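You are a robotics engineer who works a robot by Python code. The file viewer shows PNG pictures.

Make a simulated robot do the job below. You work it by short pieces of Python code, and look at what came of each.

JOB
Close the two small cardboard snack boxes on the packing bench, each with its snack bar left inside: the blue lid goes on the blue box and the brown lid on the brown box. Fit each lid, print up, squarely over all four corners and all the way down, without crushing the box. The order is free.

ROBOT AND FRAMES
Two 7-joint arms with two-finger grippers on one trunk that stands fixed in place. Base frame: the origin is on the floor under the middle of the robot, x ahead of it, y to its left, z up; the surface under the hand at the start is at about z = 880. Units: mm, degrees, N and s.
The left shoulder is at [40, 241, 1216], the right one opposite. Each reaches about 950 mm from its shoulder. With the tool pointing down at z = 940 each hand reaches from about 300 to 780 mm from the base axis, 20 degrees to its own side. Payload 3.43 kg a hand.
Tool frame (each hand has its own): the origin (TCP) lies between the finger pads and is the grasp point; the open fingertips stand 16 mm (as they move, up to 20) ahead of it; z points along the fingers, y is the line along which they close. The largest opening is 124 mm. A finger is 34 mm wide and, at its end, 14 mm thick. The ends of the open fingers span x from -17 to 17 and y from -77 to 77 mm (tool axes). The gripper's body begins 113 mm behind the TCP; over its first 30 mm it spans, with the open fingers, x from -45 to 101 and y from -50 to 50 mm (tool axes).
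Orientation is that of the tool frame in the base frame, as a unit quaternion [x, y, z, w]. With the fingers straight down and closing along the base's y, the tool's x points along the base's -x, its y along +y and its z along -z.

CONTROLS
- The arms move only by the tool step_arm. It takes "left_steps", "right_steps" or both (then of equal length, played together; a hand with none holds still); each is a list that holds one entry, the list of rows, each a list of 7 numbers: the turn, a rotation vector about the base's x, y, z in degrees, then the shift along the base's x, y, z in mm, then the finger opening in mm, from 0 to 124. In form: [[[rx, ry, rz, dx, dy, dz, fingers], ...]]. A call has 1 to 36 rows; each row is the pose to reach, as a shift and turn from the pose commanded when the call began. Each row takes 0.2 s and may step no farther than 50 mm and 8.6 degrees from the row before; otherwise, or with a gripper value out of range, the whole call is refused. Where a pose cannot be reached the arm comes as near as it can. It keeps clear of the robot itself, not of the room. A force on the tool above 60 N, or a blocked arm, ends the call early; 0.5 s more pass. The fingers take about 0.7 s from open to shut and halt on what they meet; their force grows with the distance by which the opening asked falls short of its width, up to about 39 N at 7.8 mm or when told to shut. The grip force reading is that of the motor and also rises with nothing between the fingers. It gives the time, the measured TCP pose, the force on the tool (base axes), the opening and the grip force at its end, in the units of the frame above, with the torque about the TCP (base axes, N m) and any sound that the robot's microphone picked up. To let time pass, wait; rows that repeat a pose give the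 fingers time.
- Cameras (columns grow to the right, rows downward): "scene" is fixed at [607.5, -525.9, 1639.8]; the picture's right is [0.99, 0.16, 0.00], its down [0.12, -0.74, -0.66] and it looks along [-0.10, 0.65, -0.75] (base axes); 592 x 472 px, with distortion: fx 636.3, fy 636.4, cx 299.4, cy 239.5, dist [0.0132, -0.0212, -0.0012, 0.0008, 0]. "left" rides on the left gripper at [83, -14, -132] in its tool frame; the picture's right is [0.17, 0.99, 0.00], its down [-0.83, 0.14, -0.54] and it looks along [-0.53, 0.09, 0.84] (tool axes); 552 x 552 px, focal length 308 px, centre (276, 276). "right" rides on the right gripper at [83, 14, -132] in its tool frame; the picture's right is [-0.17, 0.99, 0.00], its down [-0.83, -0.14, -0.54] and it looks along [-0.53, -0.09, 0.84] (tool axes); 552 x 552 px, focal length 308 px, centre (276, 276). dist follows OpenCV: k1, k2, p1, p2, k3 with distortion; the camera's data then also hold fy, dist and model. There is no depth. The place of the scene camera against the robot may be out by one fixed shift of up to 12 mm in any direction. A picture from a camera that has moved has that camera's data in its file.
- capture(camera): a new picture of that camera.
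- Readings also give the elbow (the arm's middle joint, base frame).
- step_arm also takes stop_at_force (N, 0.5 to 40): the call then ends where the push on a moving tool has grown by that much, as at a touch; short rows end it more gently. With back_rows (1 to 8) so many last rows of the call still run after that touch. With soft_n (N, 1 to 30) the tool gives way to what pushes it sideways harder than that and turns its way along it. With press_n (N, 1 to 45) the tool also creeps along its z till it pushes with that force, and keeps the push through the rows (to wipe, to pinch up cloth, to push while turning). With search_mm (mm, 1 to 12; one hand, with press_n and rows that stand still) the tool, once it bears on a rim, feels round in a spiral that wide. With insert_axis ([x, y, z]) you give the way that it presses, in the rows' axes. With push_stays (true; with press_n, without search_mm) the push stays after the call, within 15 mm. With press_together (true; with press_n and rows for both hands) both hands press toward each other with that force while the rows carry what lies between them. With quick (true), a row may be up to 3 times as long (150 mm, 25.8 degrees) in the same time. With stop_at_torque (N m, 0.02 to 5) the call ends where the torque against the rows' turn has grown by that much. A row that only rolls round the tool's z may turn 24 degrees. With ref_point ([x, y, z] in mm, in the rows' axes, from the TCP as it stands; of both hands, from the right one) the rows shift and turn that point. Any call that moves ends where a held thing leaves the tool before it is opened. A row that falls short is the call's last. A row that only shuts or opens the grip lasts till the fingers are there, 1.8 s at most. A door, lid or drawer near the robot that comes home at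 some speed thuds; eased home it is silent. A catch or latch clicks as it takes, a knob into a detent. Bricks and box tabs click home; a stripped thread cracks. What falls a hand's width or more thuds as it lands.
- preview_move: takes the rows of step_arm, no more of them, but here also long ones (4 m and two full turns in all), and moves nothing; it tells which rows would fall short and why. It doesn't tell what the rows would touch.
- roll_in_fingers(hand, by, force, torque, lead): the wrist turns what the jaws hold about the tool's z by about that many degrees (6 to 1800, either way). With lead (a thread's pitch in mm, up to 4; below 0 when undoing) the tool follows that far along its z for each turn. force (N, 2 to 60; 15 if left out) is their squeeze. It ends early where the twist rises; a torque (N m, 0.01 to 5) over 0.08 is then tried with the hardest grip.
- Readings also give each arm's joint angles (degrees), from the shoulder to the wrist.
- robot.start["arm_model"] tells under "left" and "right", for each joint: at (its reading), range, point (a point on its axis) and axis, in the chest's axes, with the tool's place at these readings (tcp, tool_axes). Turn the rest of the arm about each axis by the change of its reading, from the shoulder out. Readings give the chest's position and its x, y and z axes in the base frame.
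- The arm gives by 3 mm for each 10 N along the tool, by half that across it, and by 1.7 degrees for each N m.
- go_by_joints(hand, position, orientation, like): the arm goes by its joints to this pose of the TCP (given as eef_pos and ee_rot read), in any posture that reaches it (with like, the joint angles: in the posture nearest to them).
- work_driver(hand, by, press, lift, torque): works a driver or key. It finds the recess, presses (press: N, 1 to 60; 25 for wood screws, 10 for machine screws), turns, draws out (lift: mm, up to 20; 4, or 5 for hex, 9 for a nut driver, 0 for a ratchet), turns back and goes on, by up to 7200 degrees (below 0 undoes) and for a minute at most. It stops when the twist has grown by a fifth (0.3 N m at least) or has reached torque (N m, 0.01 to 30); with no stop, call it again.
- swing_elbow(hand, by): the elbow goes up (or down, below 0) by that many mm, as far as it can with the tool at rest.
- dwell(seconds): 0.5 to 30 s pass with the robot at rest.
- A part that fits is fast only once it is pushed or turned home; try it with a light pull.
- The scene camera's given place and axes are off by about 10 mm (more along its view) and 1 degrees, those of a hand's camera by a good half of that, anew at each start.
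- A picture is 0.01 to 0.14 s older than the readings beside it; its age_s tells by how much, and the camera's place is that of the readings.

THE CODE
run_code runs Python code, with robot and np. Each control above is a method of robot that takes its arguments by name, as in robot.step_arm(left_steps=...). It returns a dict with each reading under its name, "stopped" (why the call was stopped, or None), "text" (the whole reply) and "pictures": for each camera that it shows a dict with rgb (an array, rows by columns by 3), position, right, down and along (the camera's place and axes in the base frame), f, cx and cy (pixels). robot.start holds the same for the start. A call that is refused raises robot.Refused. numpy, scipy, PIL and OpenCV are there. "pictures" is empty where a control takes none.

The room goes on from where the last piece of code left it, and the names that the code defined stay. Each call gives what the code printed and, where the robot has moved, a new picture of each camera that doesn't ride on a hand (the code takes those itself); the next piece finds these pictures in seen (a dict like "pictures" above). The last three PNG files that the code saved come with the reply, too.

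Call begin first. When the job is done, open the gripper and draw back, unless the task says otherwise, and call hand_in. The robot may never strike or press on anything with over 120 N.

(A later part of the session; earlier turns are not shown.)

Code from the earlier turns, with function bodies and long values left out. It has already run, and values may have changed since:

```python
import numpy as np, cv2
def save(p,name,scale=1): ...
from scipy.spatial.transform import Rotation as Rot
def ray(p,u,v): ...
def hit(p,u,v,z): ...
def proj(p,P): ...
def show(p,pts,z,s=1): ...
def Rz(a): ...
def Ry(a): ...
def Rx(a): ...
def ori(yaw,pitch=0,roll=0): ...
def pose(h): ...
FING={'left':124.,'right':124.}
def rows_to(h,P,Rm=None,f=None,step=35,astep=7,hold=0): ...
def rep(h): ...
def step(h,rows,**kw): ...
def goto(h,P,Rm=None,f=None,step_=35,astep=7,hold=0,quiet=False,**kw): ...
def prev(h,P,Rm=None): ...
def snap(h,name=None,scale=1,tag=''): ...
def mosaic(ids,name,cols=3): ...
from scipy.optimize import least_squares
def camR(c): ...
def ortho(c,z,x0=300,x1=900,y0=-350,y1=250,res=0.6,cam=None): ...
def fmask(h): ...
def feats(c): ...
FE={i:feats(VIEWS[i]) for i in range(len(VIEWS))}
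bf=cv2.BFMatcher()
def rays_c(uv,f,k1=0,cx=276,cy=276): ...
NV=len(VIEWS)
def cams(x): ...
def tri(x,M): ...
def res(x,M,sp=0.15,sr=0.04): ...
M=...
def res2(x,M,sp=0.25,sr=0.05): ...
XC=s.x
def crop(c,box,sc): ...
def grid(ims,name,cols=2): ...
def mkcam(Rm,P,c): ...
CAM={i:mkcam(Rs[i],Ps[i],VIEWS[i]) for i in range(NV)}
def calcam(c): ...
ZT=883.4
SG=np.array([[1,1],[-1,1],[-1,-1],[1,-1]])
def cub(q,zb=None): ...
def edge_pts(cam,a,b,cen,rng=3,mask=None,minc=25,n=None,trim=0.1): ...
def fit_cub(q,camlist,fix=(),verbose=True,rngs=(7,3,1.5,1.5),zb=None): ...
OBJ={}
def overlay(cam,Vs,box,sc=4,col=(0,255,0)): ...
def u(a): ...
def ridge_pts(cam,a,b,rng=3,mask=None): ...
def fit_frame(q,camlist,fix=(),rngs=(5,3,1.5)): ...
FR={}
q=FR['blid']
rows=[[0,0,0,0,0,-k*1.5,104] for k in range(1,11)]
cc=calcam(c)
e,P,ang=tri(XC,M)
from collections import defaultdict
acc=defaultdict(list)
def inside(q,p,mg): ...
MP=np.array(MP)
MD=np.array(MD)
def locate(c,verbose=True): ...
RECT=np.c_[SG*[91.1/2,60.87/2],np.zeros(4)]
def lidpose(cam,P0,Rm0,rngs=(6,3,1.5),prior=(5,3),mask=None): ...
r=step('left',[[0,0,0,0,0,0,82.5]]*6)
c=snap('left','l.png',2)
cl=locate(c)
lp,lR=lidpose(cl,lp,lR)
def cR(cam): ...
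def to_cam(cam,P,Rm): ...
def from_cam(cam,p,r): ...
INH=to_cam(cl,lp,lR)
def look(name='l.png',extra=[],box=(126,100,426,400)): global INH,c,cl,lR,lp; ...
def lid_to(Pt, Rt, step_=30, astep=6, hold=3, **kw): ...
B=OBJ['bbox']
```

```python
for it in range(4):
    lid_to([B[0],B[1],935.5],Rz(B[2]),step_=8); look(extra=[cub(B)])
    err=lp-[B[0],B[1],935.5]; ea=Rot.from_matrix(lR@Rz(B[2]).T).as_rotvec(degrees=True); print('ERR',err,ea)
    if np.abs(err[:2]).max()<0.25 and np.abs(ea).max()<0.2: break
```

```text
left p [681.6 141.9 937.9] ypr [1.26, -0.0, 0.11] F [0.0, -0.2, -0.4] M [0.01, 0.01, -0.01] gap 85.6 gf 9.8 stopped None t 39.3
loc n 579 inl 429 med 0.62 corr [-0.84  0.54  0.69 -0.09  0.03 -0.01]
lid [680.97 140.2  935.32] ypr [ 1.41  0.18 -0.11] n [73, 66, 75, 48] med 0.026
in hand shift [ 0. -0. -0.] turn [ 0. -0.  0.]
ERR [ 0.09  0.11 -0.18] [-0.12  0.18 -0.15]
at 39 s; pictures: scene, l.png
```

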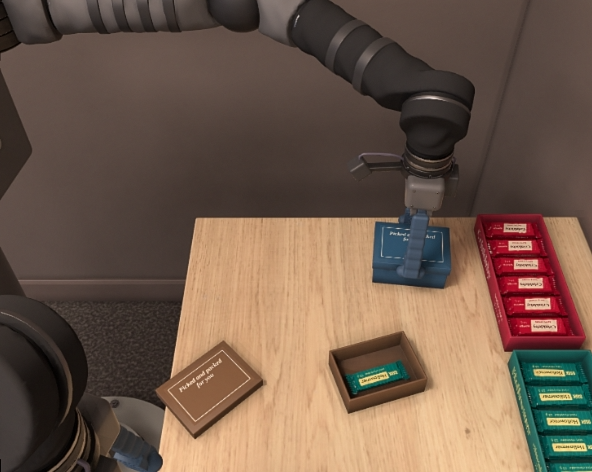

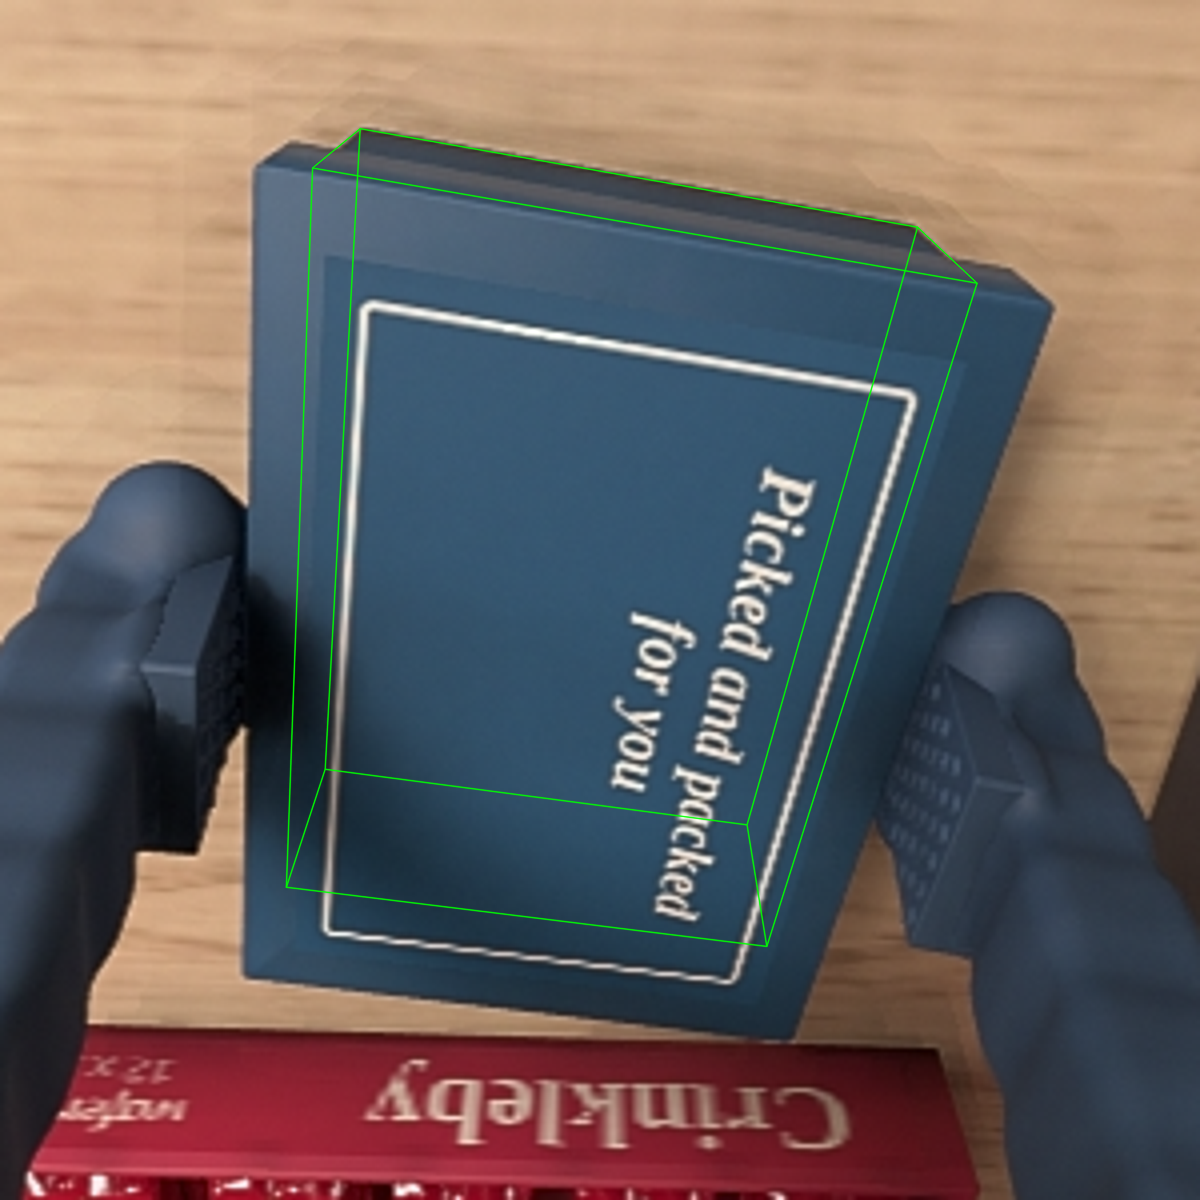

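```python
def down(d,F=3,st=1.0,hold=3):
    n=int(np.ceil(abs(d)/st)); rows=[[0,0,0,0,0,-d*k/n,FING['left']] for k in range(1,n+1)]
    r=step('left',rows+[rows[-1]]*hold,stop_at_force=F); rep('left')
    for l in r['text'].split('\n'):
        if not l.startswith(('left_','right_','chest','clock','left joints','right joints')): print('>>',l)
    return r
down(7,3); look(extra=[cub(B)])
```

```text
left p [681.8 139.5 931. ] ypr [1.26, -0.0, 0.11] F [-0.6, 0.0, 0.5] M [-0.03, -0.02, -0.03] gap 85.6 gf 10.5 stopped None t 41.5
loc n 573 inl 424 med 0.63 corr [-0.39  0.6   0.45 -0.01  0.05 -0.06]
lid [681.34 139.12 928.8 ] ypr [ 1.41  0.17 -0.09] n [73, 66, 75, 48] med 0.027
in hand shift [-0. -0.  0.] turn [-0.  0. -0.]
at 42 s; pictures: scene, l.png
```

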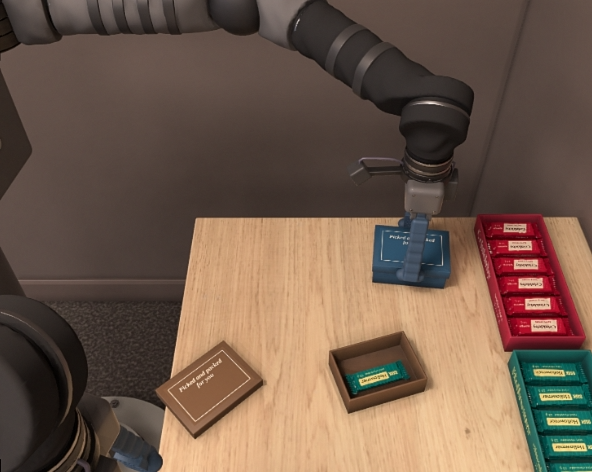

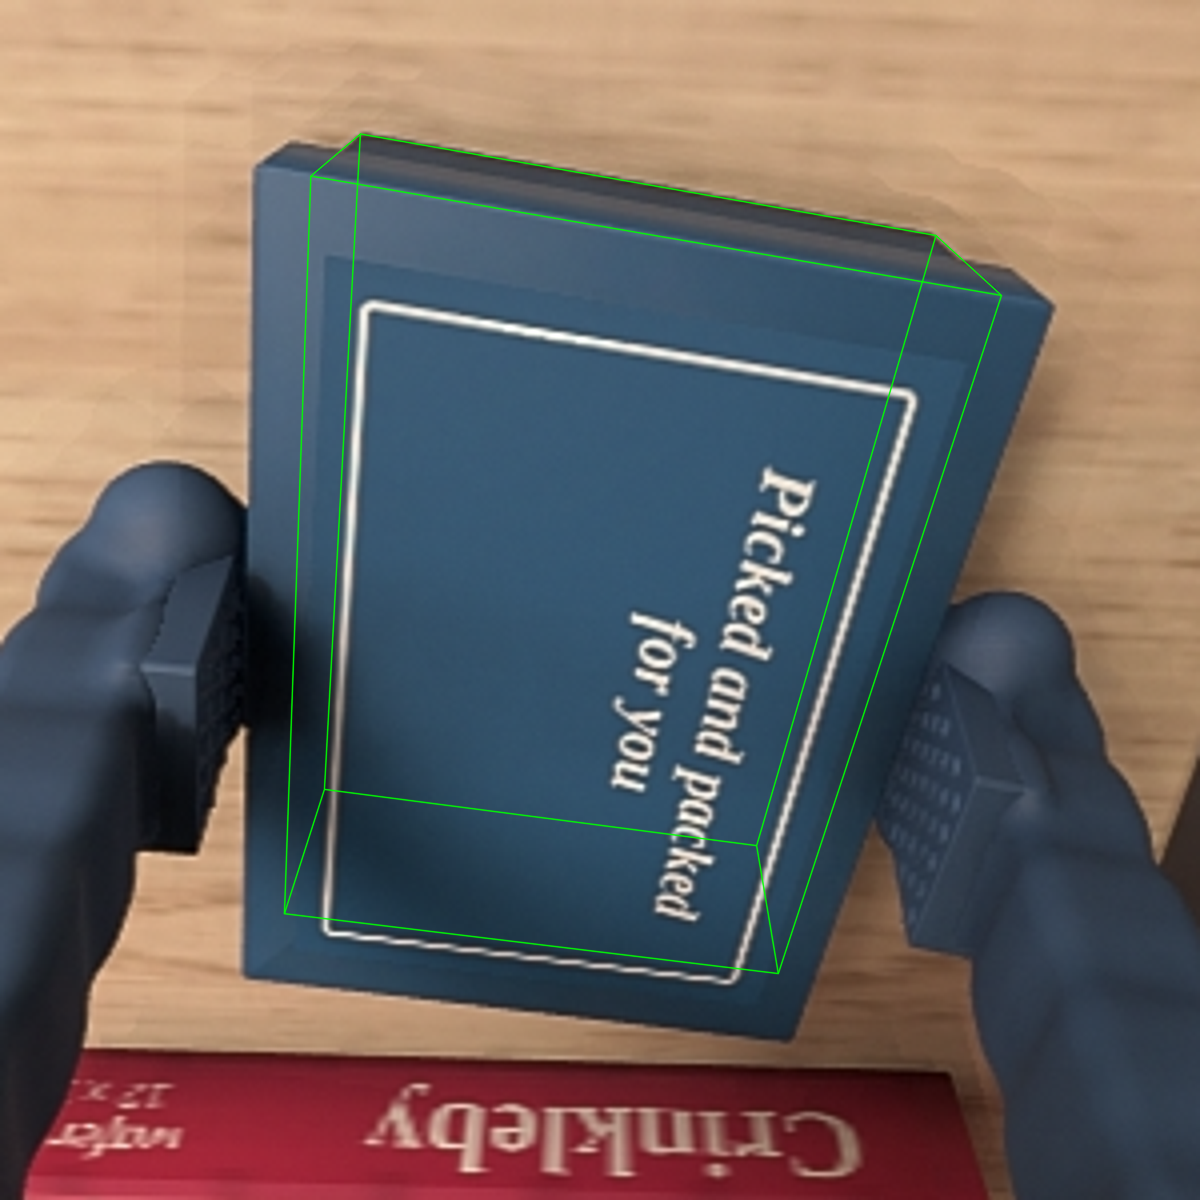

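```python
down(6,4); look(None)
down(7,4); look(extra=[cub(B)])
```

```text
left p [683.3 141.3 925.4] ypr [1.26, -0.0, 0.11] F [0.1, 0.0, 0.1] M [0.03, -0.01, 0.03] gap 85.6 gf 9.9 stopped None t 43.5
loc n 497 inl 350 med 0.59 corr [-1.65 -0.27  0.61 -0.   -0.05 -0.09]
lid [681.39 139.2  922.8 ] ypr [ 1.41  0.21 -0.11] n [73, 66, 75, 48] med 0.026
in hand shift [ 0.  0. -0.] turn [-0. -0. -0.]
left p [682.  140.2 922.3] ypr [1.26, 0.0, 0.0] F [0.4, 0.1, 0.2] M [0.0, -0.02, 0.01] gap 85.6 gf 9.2 stopped stopped in row 7 (left hand): the force on the tool changed by as much as was asked; the commanded pose now lies on the row's line, as far along as the tool got t 45.4
>> stopped in row 7 (left hand): the force on the tool changed by as much as was asked; the commanded pose now lies on the row's line, as far along as the tool got
loc n 486 inl 354 med 0.61 corr [-0.07  0.19  0.07 -0.03  0.05  0.01]
lid [681.47 139.13 919.59] ypr [ 1.42  0.07 -0.13] n [73, 66, 75, 48] med 0.028
in hand shift [-0.01 -0.    0.01] turn [ 0.01 -0.05  0.  ]
at 45 s; pictures: scene, l.png
```

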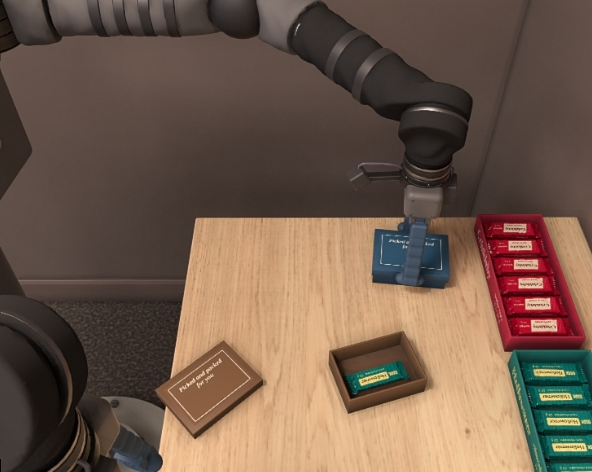

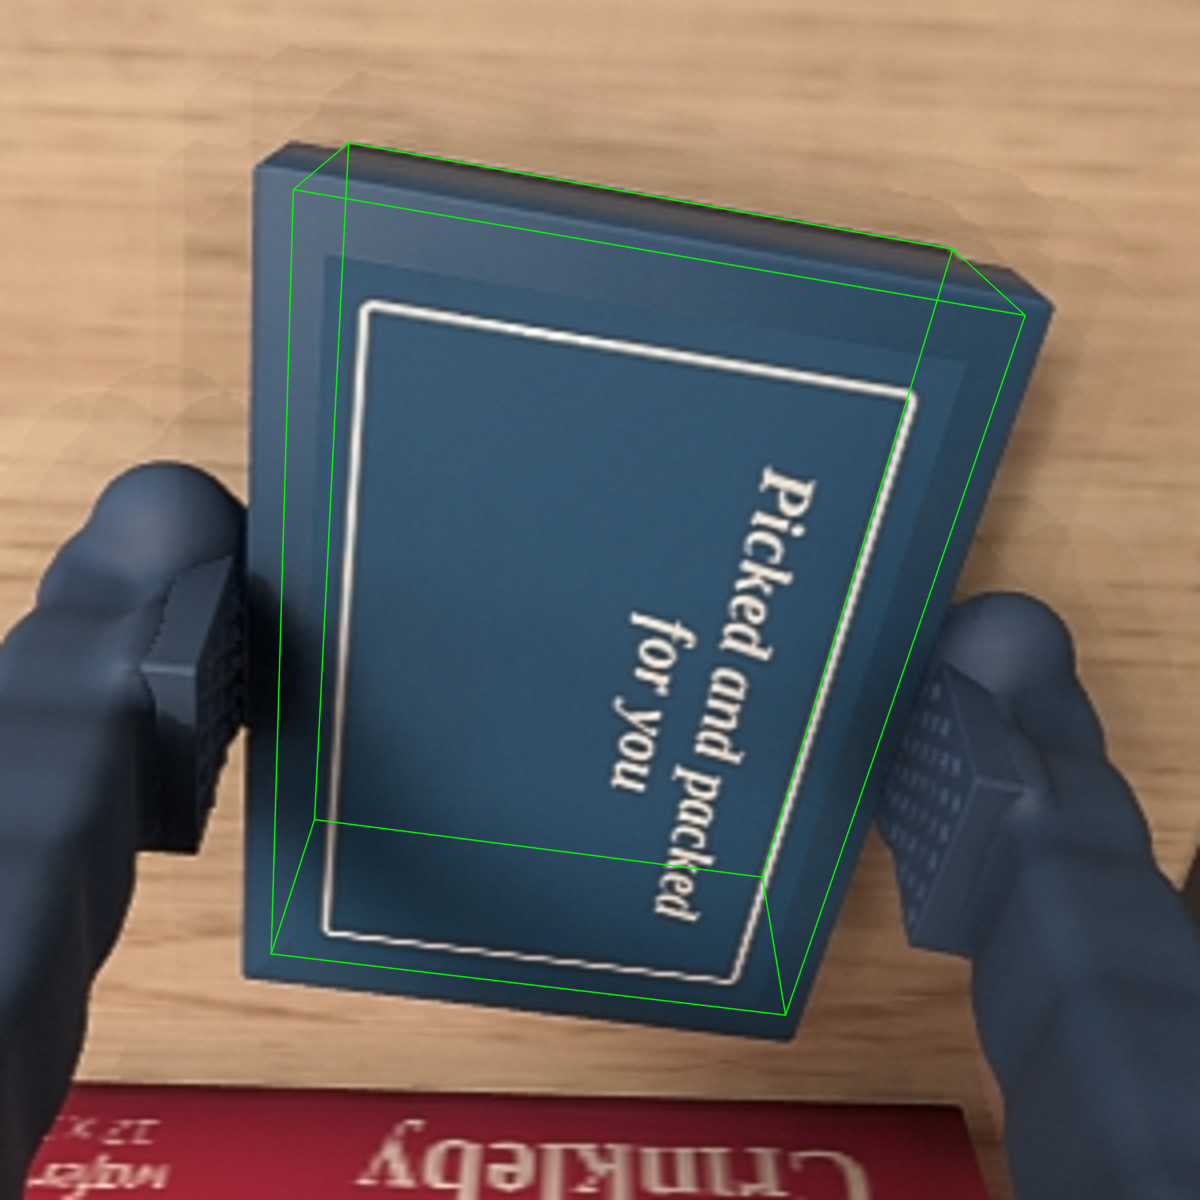

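```python
r=step('left',[[0,0,0,0,0,0,FING['left']]]*8,press_n=6); rep('left'); print(r['text'])
look(extra=[cub(B)])
```

```text
left p [682.2 140.4 921.8] ypr [1.26, -0.11, -0.0] F [0.1, -0.7, 5.6] M [-0.02, 0.02, 0.01] gap 85.6 gf 9.6 stopped None t 47.1
clock: 47.1
left_eef_pos: [682.2, 140.4, 921.8]
left_ee_rot: [-0.011, 1.0, 0.0, 0.001]
left_ft_force: [0.1, -0.7, 5.6]
left_mean force: [-0.58, -0.33, 5.01]
left_moment: [-0.02, 0.02, 0.01]
left_finger_gap: 85.6
left_gripper_force: 9.6
left_joint angles: [90.3, 16.3, -100.7, 53.8, -113.4, 97.9, -171.6]
left_elbow: [399.1, 312.9, 1207.7]
right_eef_pos: [420.2, -379.6, 1099.9]
right_ee_rot: [0.087, 0.996, -0.001, -0.001]
right_ft_force: [0.2, 0.1, 0.1]
right_mean force: [0.09, 0.0, 0.06]
right_moment: [0.0, 0.01, 0.02]
right_finger_gap: 124.1
right_gripper_force: 0.0
right_joint angles: [115.5, 72.9, -97.8, 115.6, -121.2, 127.3, -171.5]
right_elbow: [164.7, -579.9, 1272.3]
left joints allow a turn about the tool's z of: [0.0, -360.0]
chest position: [-0.4, 0.6, 1215.6]
chest axes: [[1.0, 0.0, 0.0002], [0.0, 1.0, 0.0001], [-0.0002, -0.0001, 1.0]]
loc n 476 inl 334 med 0.66 corr [ 0.05  0.24  0.06 -0.05  0.07  0.01]
lid [681.65 139.32 919.1 ] ypr [ 1.4   0.04 -0.19] n [73, 66, 75, 48] med 0.028
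in hand shift [-0.   -0.01  0.01] turn [-0.   -0.01  0.  ]
at 47 s; pictures: scene, l.png
```

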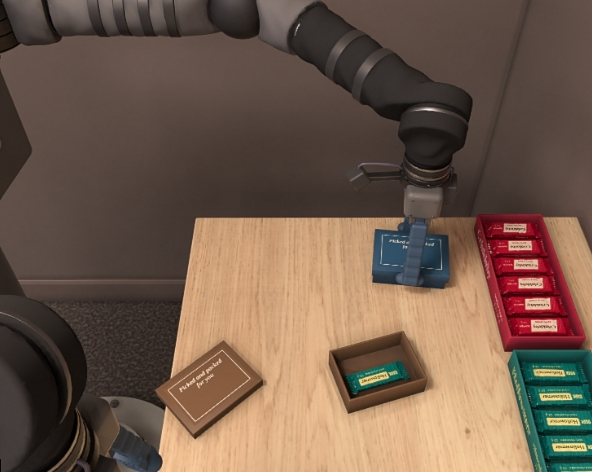

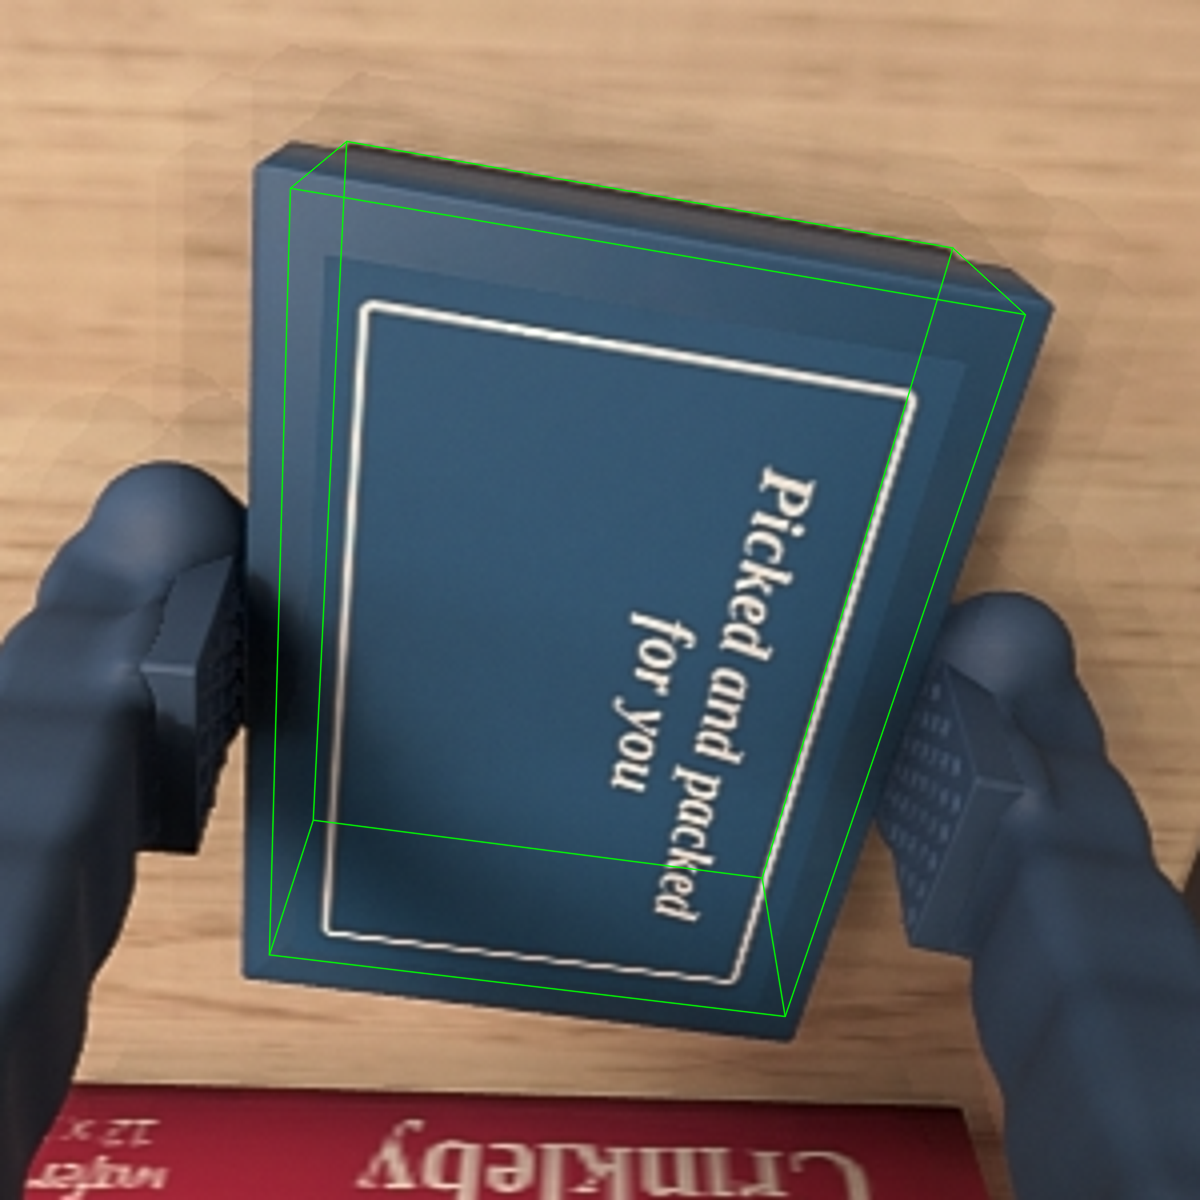

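```python
step('left',[[0,0,0,0,0,1.0,FING['left']]]*2); rep('left')
step('left',[[0,0,0,0,0,0,104]]*5); rep('left')
look(None)
step('left',[[0,0,0,-0.0,0,10*k,104] for k in range(1,7)]+[[0,0,0,0,0,60,104]]*3); rep('left')
c=snap('left','l.png',2); cl=locate(c); BL=lidpose(cl,lp,lR)
```

```text
left p [682.2 140.4 921.9] ypr [1.26, -0.11, -0.0] F [0.2, 0.0, 2.8] M [-0.01, -0.02, 0.03] gap 85.6 gf 9.8 stopped None t 47.6
left p [682.2 140.3 922.2] ypr [1.26, -0.11, -0.0] F [0.3, -1.0, -0.1] M [0.0, 0.0, -0.05] gap 103.4 gf 0.1 stopped None t 49.6
loc n 490 inl 342 med 0.64 corr [-0.05  0.25  0.11 -0.03  0.07  0.  ]
lid [681.72 139.27 919.67] ypr [ 1.41  0.03 -0.14] n [73, 66, 75, 48] med 0.027
in hand shift [-0.    0.06  0.11] turn [-0.03 -0.02  0.  ]
left p [680.8 141.2 979.5] ypr [1.26, -0.11, -0.0] F [0.1, 0.8, -0.7] M [-0.03, 0.01, -0.02] gap 103.4 gf 0.0 stopped None t 51.5
loc n 745 inl 584 med 0.52 corr [-0.39  0.09  0.42  0.11  0.01  0.02]
lid [681.72 139.22 919.69] ypr [ 1.43  0.04 -0.12] n [60, 48, 61, 37] med 0.044
at 52 s; pictures: scene, l.png
```

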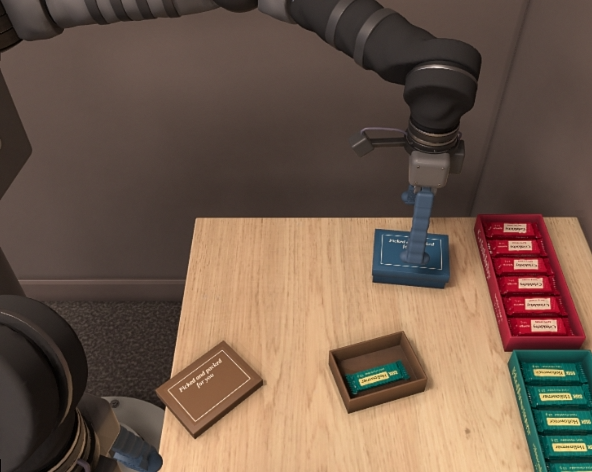

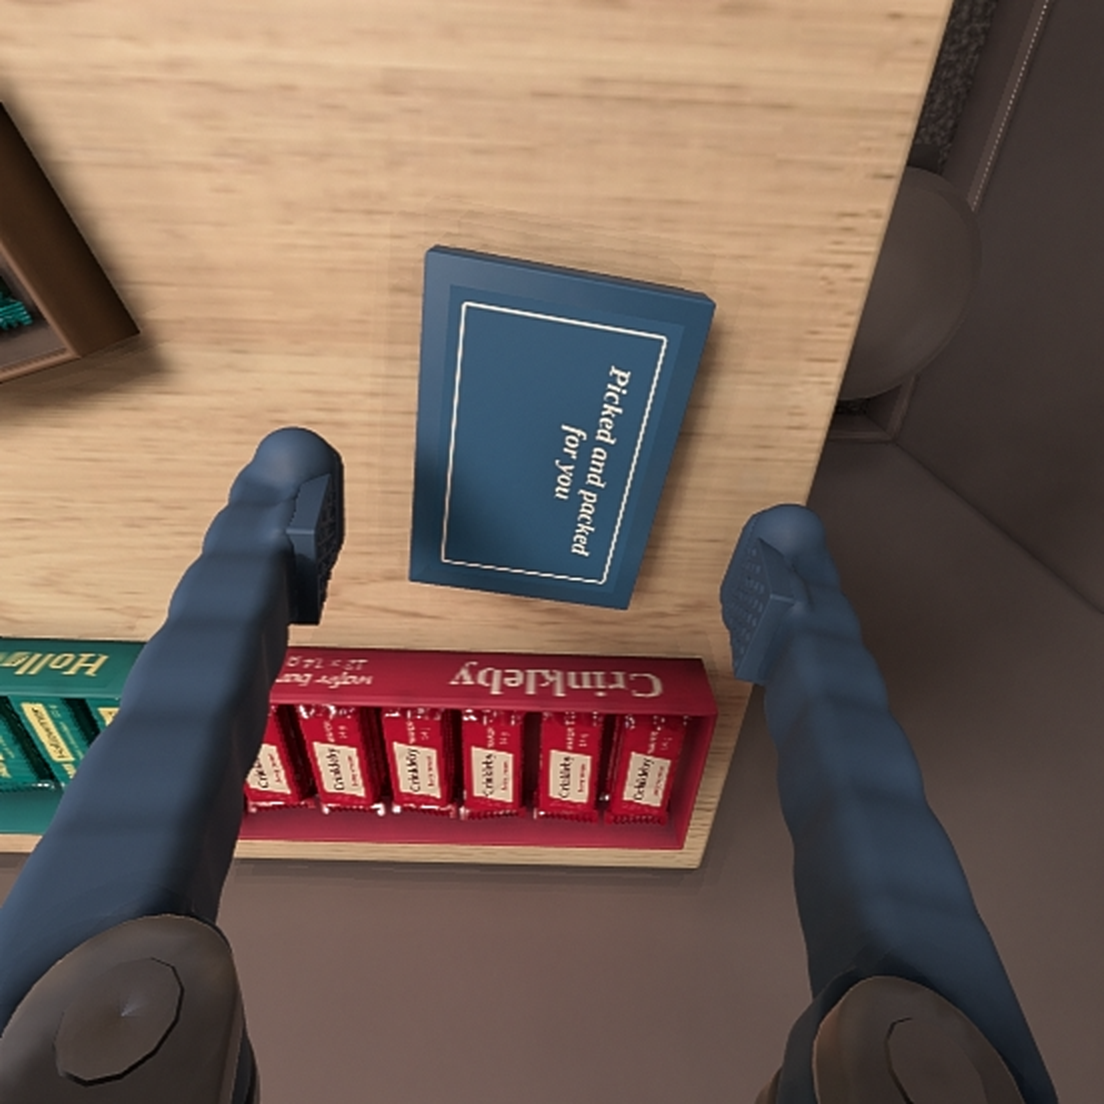

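```python
N=OBJ['nbox']; q=FR['nlid']
goto('left',[620,40,1010],ori(15),f=104,hold=1)
goto('left',[N[0],N[1],965],ori(N[2]),f=124,hold=3)
c=snap('left'); cl=locate(c); CN=cl
fit_cub(N,[cl],fix=(3,4,5),rngs=(3,1.5))
fit_cub(N,[cl]+[CAM[i] for i in range(4,12)],rngs=(1.5,))
crop(c,(176,120,376,340),5).save('z.png')
goto('left',[q[0],q[1],985],ori(q[2]),f=104,hold=1)
goto('left',[q[0],q[1],935],ori(q[2]),f=104,hold=3)
c=snap('left','l.png',2); cl=locate(c); lp,lR=lidpose(cl,q[[0,1,5]],Rz(q[2]))
# where the lid sat in the camera when gripped before
print('INH',INH[0],'now',to_cam(cl,lp,lR)[0]); g=from_cam(cl,*INH); print('grip point now',g[0],Rot.from_matrix(g[1]).as_euler('ZYX',degrees=True))
```

```text
left p [ 622.1   39.3 1009.3] ypr [14.95, -0.14, 0.21] F [0.1, -0.2, 0.9] M [0.0, -0.01, -0.02] gap 103.4 gf 0.0 stopped None t 52.8
left p [643.3 -65.2 965.6] ypr [26.13, 0.11, 0.03] F [-0.3, -0.7, -0.7] M [-0.02, 0.0, -0.01] gap 123.9 gf 0.1 stopped None t 54.4
loc n 1581 inl 1236 med 0.47 corr [-0.43  0.3   0.2   0.01  0.1  -0.03]
[644.54 -67.48  26.02 109.65  79.58 916.45] n 233 med 0.165
[644.57 -67.48  26.02 109.63  79.63 916.49] n 1270 med 0.131
left p [ 425.2 -122.   985.1] ypr [51.44, 0.05, -0.36] F [0.3, 0.2, -0.1] M [0.03, 0.01, -0.01] gap 103.5 gf 0.2 stopped None t 56.3
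left p [ 426.2 -121.1  935.4] ypr [51.44, -0.41, 0.06] F [0.3, 0.3, -0.2] M [0.05, 0.01, 0.01] gap 103.5 gf 0.1 stopped None t 57.4
loc n 1621 inl 1370 med 0.4 corr [-0.95  0.14 -0.11  0.07  0.04  0.17]
lid [ 425.49 -120.83  899.74] ypr [51.49  0.01 -0.08] n [65, 54, 66, 41] med 0.035
INH [ -2.68  -0.66 158.22] now [ -2.36 -17.94 186.81]
grip point now [ 425.45 -121.71  933.13] [51.66 -0.2   0.03]
at 57 s; pictures: scene, z.png, l.png
```

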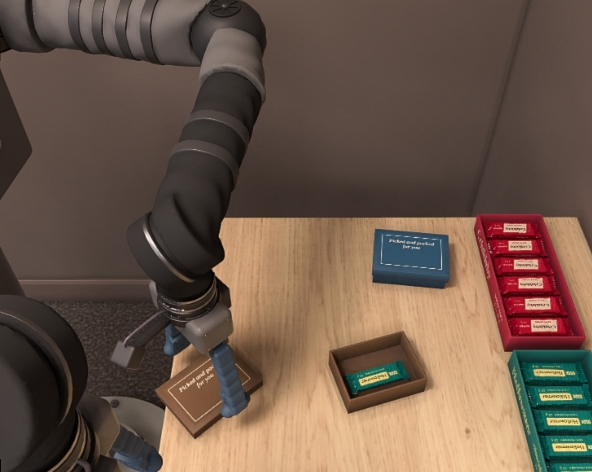

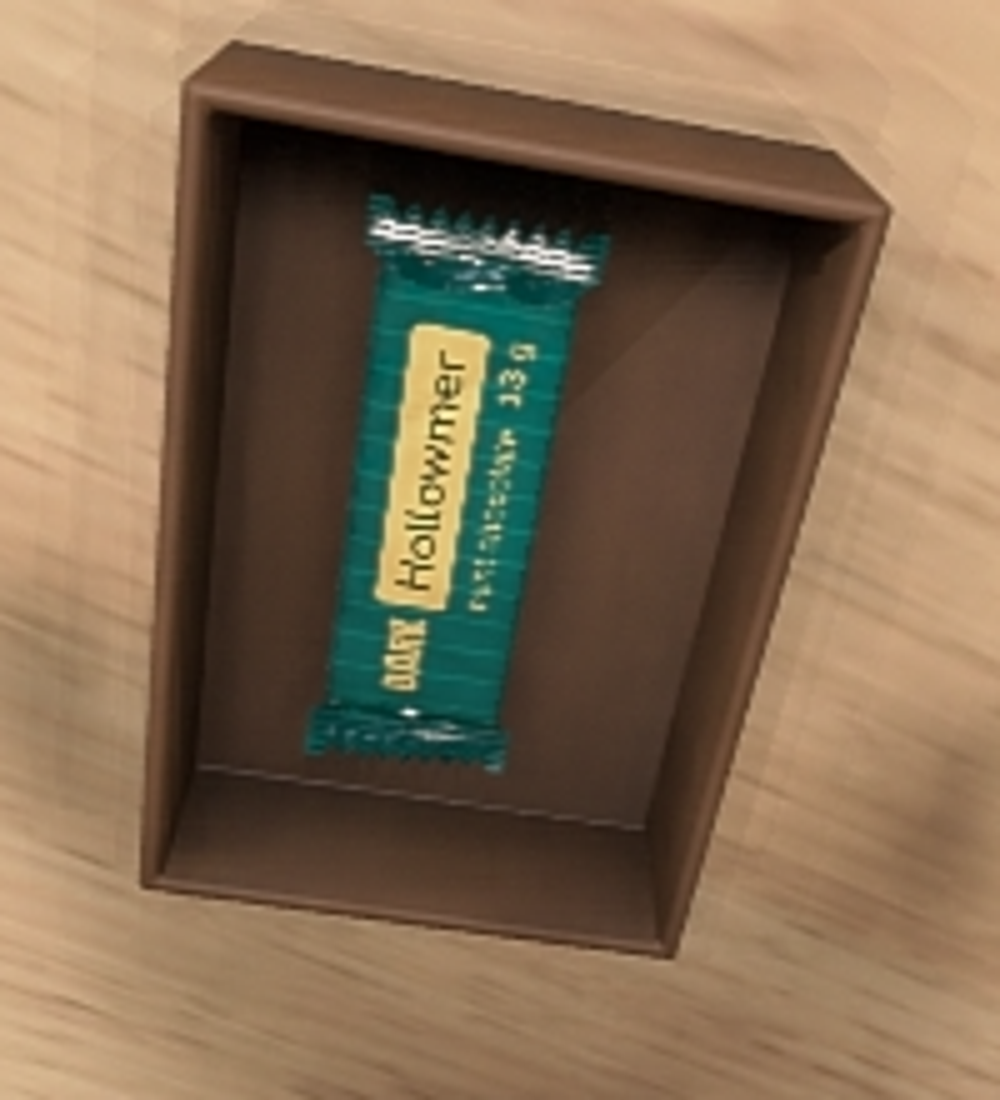

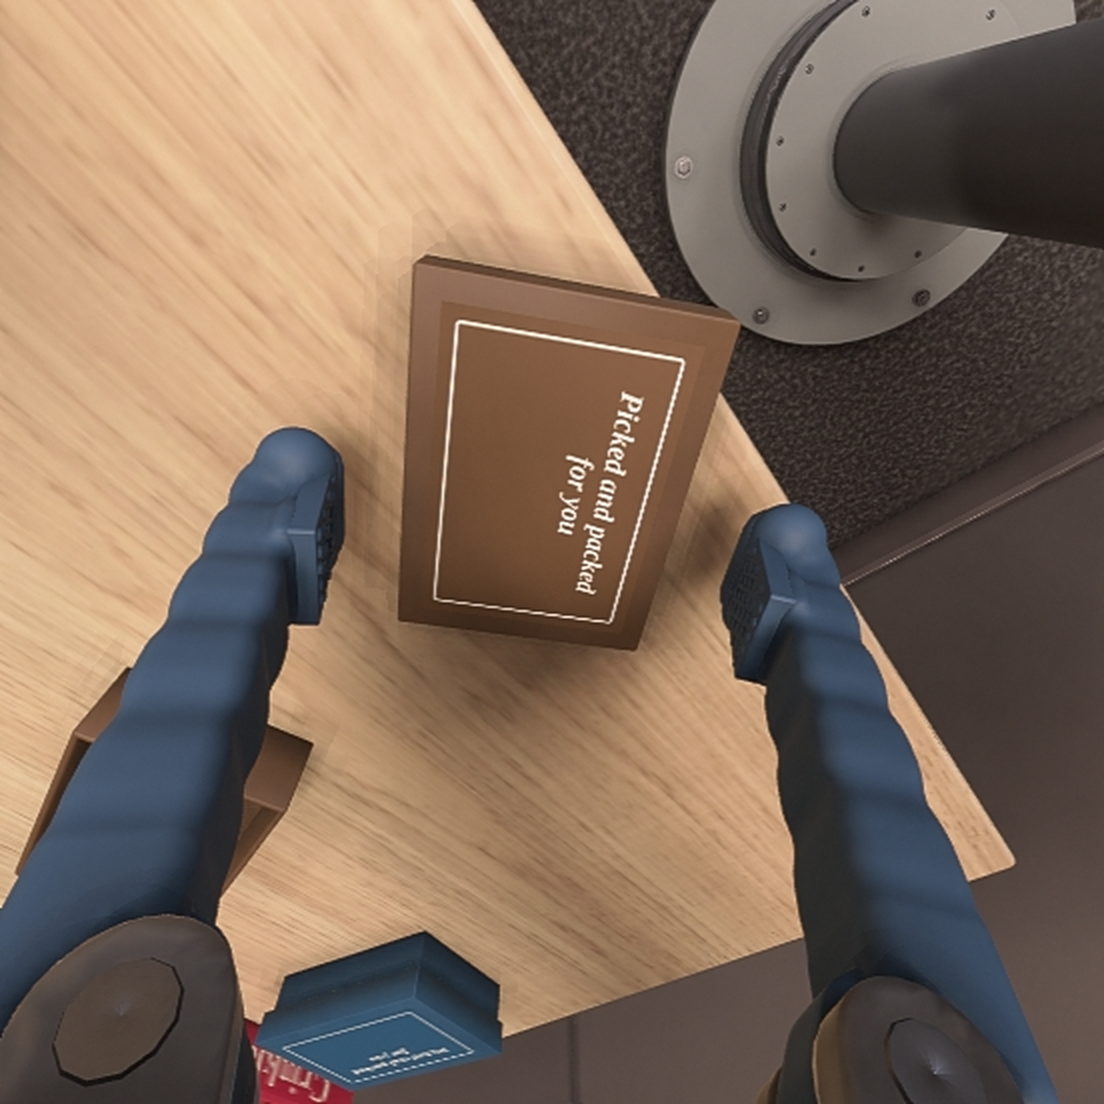

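```python
NP,NR=lp.copy(),lR.copy()
lp,lR=g
lid_to(NP+[0,0,10],NR,step_=10,hold=2)
r=down(10,3,st=2.0,hold=2)
c=snap('left'); cl=locate(c); lp,lR=lidpose(cl,NP,NR); g=from_cam(cl,*INH); print('grip point now',g[0],Rot.from_matrix(g[1]).as_euler('ZYX',degrees=True))
if r['stopped'] is None and np.abs(g[0]-lp).max()<2.5:
    step('left',[[0,0,0,0,0,0,90]]*4); step('left',[[0,0,0,0,0,0,86]]*5); step('left',[[0,0,0,0,0,0,82.5]]*6); rep('left')
    look()
```

```text
left p [ 425.7 -119.6  911.3] ypr [51.44, -0.41, 0.06] F [0.0, 0.1, 0.4] M [-0.02, -0.01, 0.03] gap 103.5 gf 0.0 stopped None t 58.6
left p [ 425.9 -120.   901. ] ypr [51.44, -0.41, 0.06] F [0.1, 0.7, -0.2] M [0.0, -0.01, 0.01] gap 103.5 gf 0.0 stopped None t 60.1
loc n 1301 inl 1015 med 0.44 corr [ 0.28 -0.09 -0.56  0.03 -0.    0.11]
lid [ 425.52 -120.78  899.67] ypr [51.51 -0.   -0.1 ] n [73, 67, 76, 48] med 0.029
grip point now [ 425.18 -120.45  898.97] [51.67 -0.2   0.02]
left p [ 425.9 -119.8  900.9] ypr [51.59, 0.1, -0.21] F [0.1, -0.2, -0.3] M [0.01, 0.0, 0.0] gap 85.8 gf 7.8 stopped None t 64.5
loc n 1233 inl 997 med 0.41 corr [ 0.52  0.31 -0.37  0.01  0.03  0.09]
lid [ 425.11 -120.38  899.89] ypr [51.54  0.06 -0.03] n [74, 67, 76, 48] med 0.033
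in hand shift [ 0.03 -0.1   0.85] turn [ 0.28  0.17 -0.1 ]
at 65 s; pictures: scene, l.png
```

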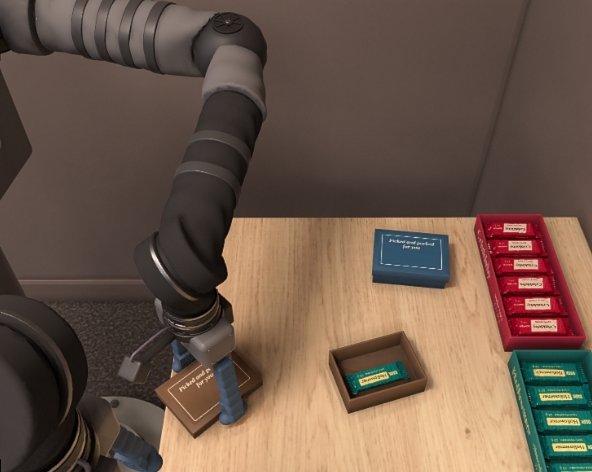

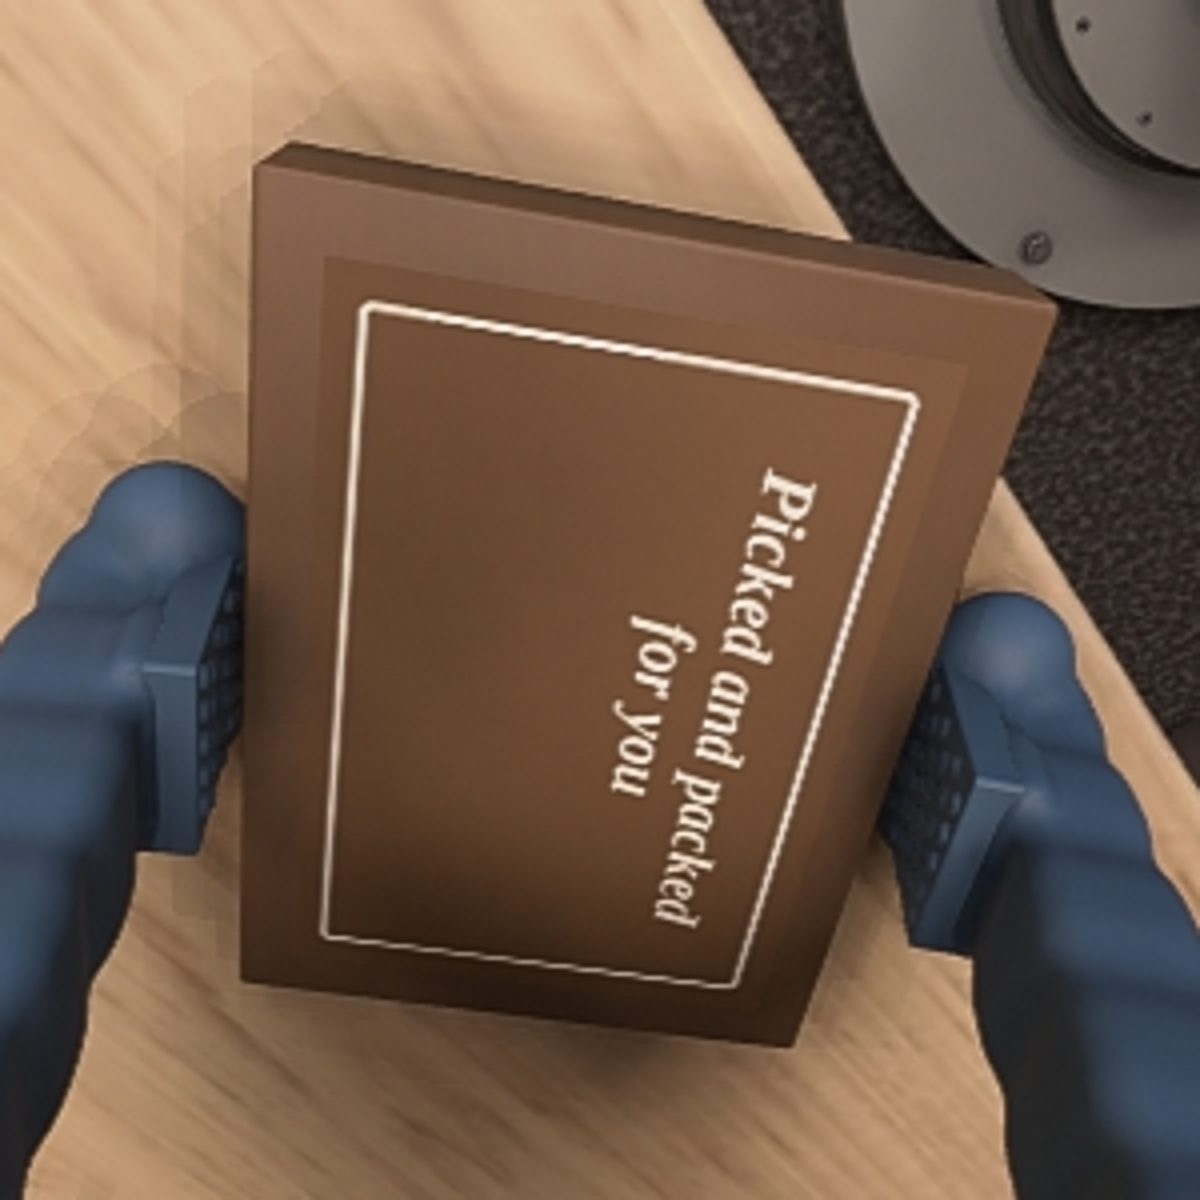

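```python
lid_to(lp+[0,0,62],lR,step_=12); look(None)
B=N
lid_to([B[0],B[1],958],Rz(B[2]),step_=22); look(None)
for it in range(5):
    lid_to([B[0],B[1],936],Rz(B[2]),step_=8); look(extra=[cub(B)])
    err=lp-[B[0],B[1],936]; ea=Rot.from_matrix(lR@Rz(B[2]).T).as_rotvec(degrees=True); print('ERR',err,ea)
    if np.abs(err[:2]).max()<0.3 and np.abs(ea).max()<0.25: break
```

```text
left p [ 424.8 -120.5  963.7] ypr [51.44, 0.11, 0.31] F [-0.2, -0.8, 0.0] M [0.0, 0.02, -0.05] gap 85.8 gf 8.0 stopped None t 66.4
loc n 1753 inl 1457 med 0.38 corr [ 0.22 -0.69  0.59  0.07  0.12  0.1 ]
lid [ 425.4  -121.19  962.52] ypr [51.5   0.1   0.52] n [74, 67, 76, 48] med 0.03
in hand shift [ 0. -0.  0.] turn [-0. -0. -0.]
left p [644.5 -66.3 958.5] ypr [25.9, -0.26, -0.41] F [0.4, -0.2, 0.1] M [-0.01, -0.01, 0.0] gap 85.8 gf 8.1 stopped None t 69.3
loc n 1224 inl 944 med 0.52 corr [-1.1   0.8   0.61  0.01  0.05 -0.01]
lid [644.27 -67.78 957.68] ypr [25.97 -0.32 -0.16] n [74, 67, 76, 48] med 0.028
in hand shift [-0.01 -0.   -0.02] turn [0.02 0.   0.  ]
left p [646.7 -66.2 937.6] ypr [26.01, 0.3, -0.28] F [-0.4, 0.0, 0.4] M [0.0, -0.04, 0.0] gap 85.8 gf 8.3 stopped None t 70.6
loc n 920 inl 704 med 0.54 corr [-1.55  0.32 -0.07 -0.04  0.1  -0.02]
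lid [645.46 -67.19 936.1 ] ypr [25.99  0.16 -0.05] n [74, 67, 76, 48] med 0.028
in hand shift [-0. -0.  0.] turn [-0. -0. -0.]
ERR [0.85 0.28 0.1 ] [-0.12  0.12 -0.03]
left p [644.9 -65.9 937.5] ypr [26.01, 0.3, -0.28] F [0.1, 0.4, -0.6] M [0.02, 0.04, -0.01] gap 85.8 gf 8.0 stopped None t 71.5
loc n 1064 inl 786 med 0.59 corr [-0.71  0.05  0.71  0.05 -0.03 -0.05]
lid [644.6  -67.31 935.91] ypr [26.02  0.15 -0.05] n [74, 67, 76, 48] med 0.028
in hand shift [ 0.  0. -0.] turn [-0. -0. -0.]
ERR [-0.01  0.17 -0.09] [-0.11  0.11 -0.  ]
at 72 s; pictures: scene, l.png
```

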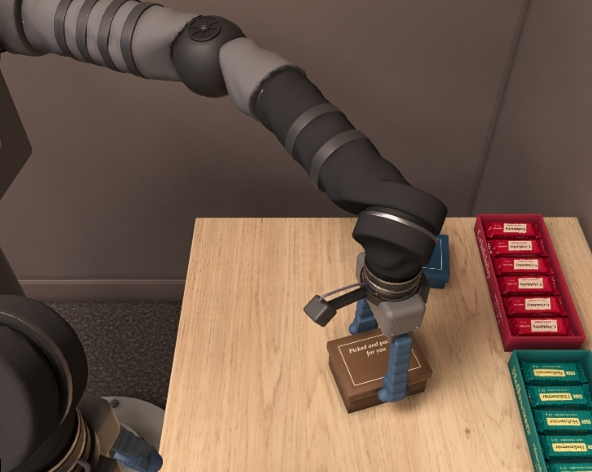

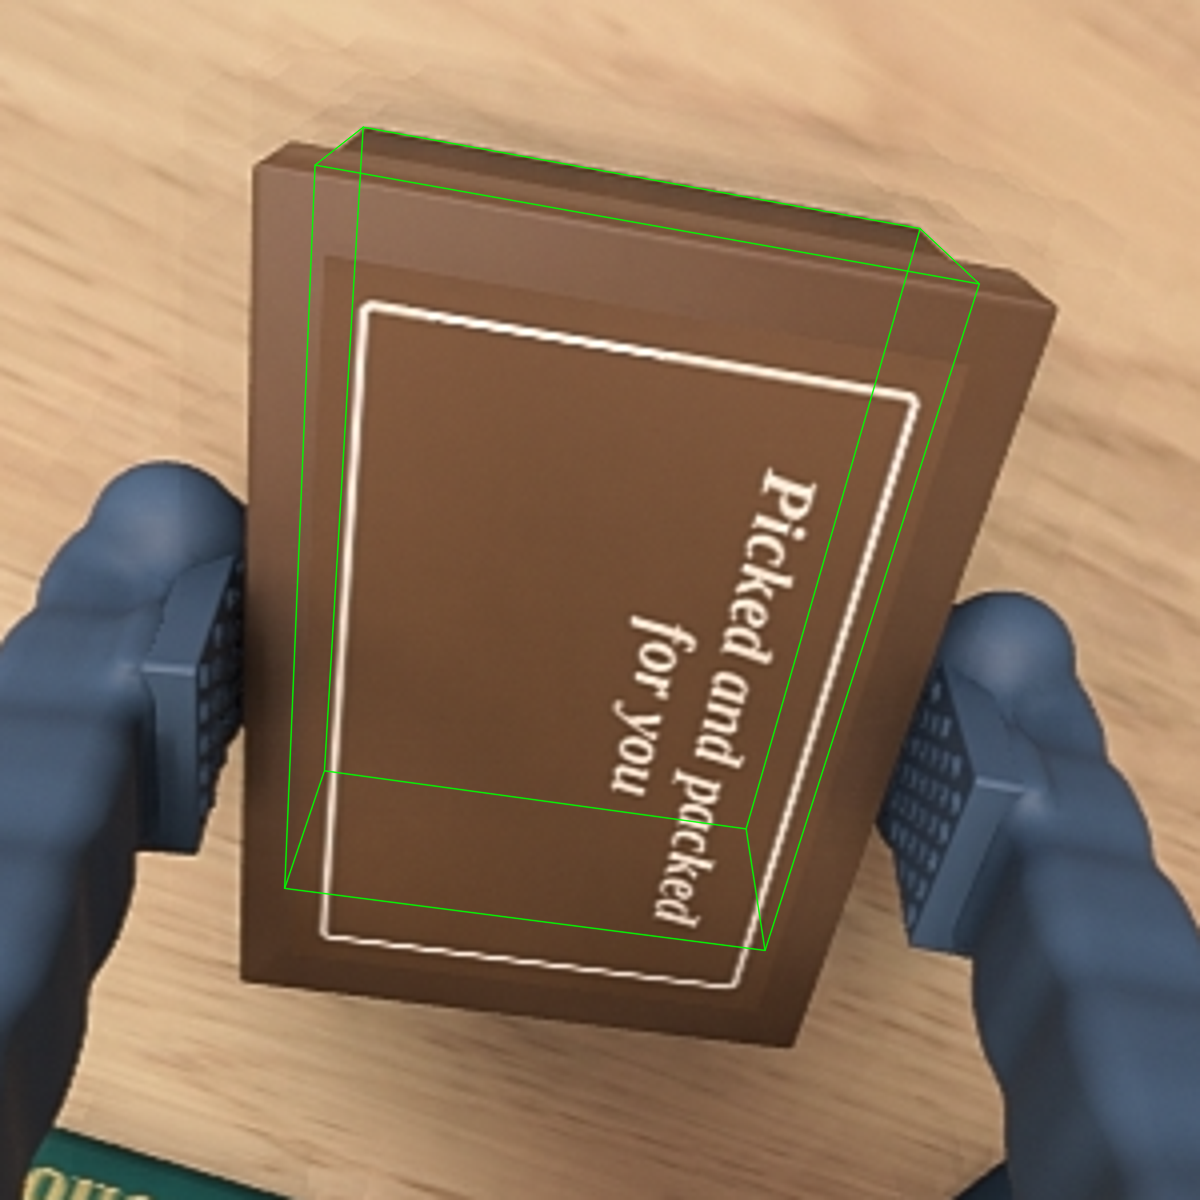

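```python
r=down(7,3); look(extra=[cub(B)])
if r['stopped'] is None:
    r=down(6,4); look(extra=[cub(B)])
if r['stopped'] is None:
    r=down(7,4); look(extra=[cub(B)])
```

```text
left p [644.8 -66.3 930.7] ypr [26.01, 0.27, -0.17] F [-0.3, 0.4, 0.9] M [-0.02, 0.01, 0.0] gap 85.8 gf 8.0 stopped None t 73.7
loc n 1021 inl 738 med 0.55 corr [ 0.51  0.1   0.28 -0.08  0.02  0.05]
lid [644.38 -67.3  929.13] ypr [26.01  0.17 -0.05] n [74, 67, 76, 48] med 0.029
in hand shift [-0. -0.  0.] turn [0. 0. 0.]
left p [645.  -65.7 924.9] ypr [26.01, 0.3, -0.28] F [0.0, 0.3, -0.5] M [0.01, 0.0, 0.0] gap 85.8 gf 8.0 stopped None t 75.7
loc n 1106 inl 820 med 0.53 corr [0.13 0.33 1.23 0.01 0.12 0.07]
lid [644.46 -67.31 922.99] ypr [26.02  0.18 -0.02] n [74, 67, 76, 48] med 0.031
in hand shift [ 0.  0. -0.] turn [0. 0. 0.]
left p [644.6 -66.6 920.2] ypr [26.01, 0.19, -0.31] F [0.0, -0.3, 1.3] M [0.06, -0.07, 0.01] gap 85.8 gf 8.5 stopped stopped in row 8 (left hand): the force on the tool changed by as much as was asked; the commanded pose now lies on the row's line, as far along as the tool got t 77.7
>> stopped in row 8 (left hand): the force on the tool changed by as much as was asked; the commanded pose now lies on the row's line, as far along as the tool got
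loc n 1012 inl 768 med 0.53 corr [-1.4   0.62  0.11 -0.01  0.06  0.11]
lid [644.7  -67.24 919.44] ypr [26.02  0.02 -0.04] n [74, 67, 76, 48] med 0.033
in hand shift [-0.01 -0.    0.01] turn [ 0.01 -0.03 -0.  ]
at 78 s; pictures: scene, l.png
```

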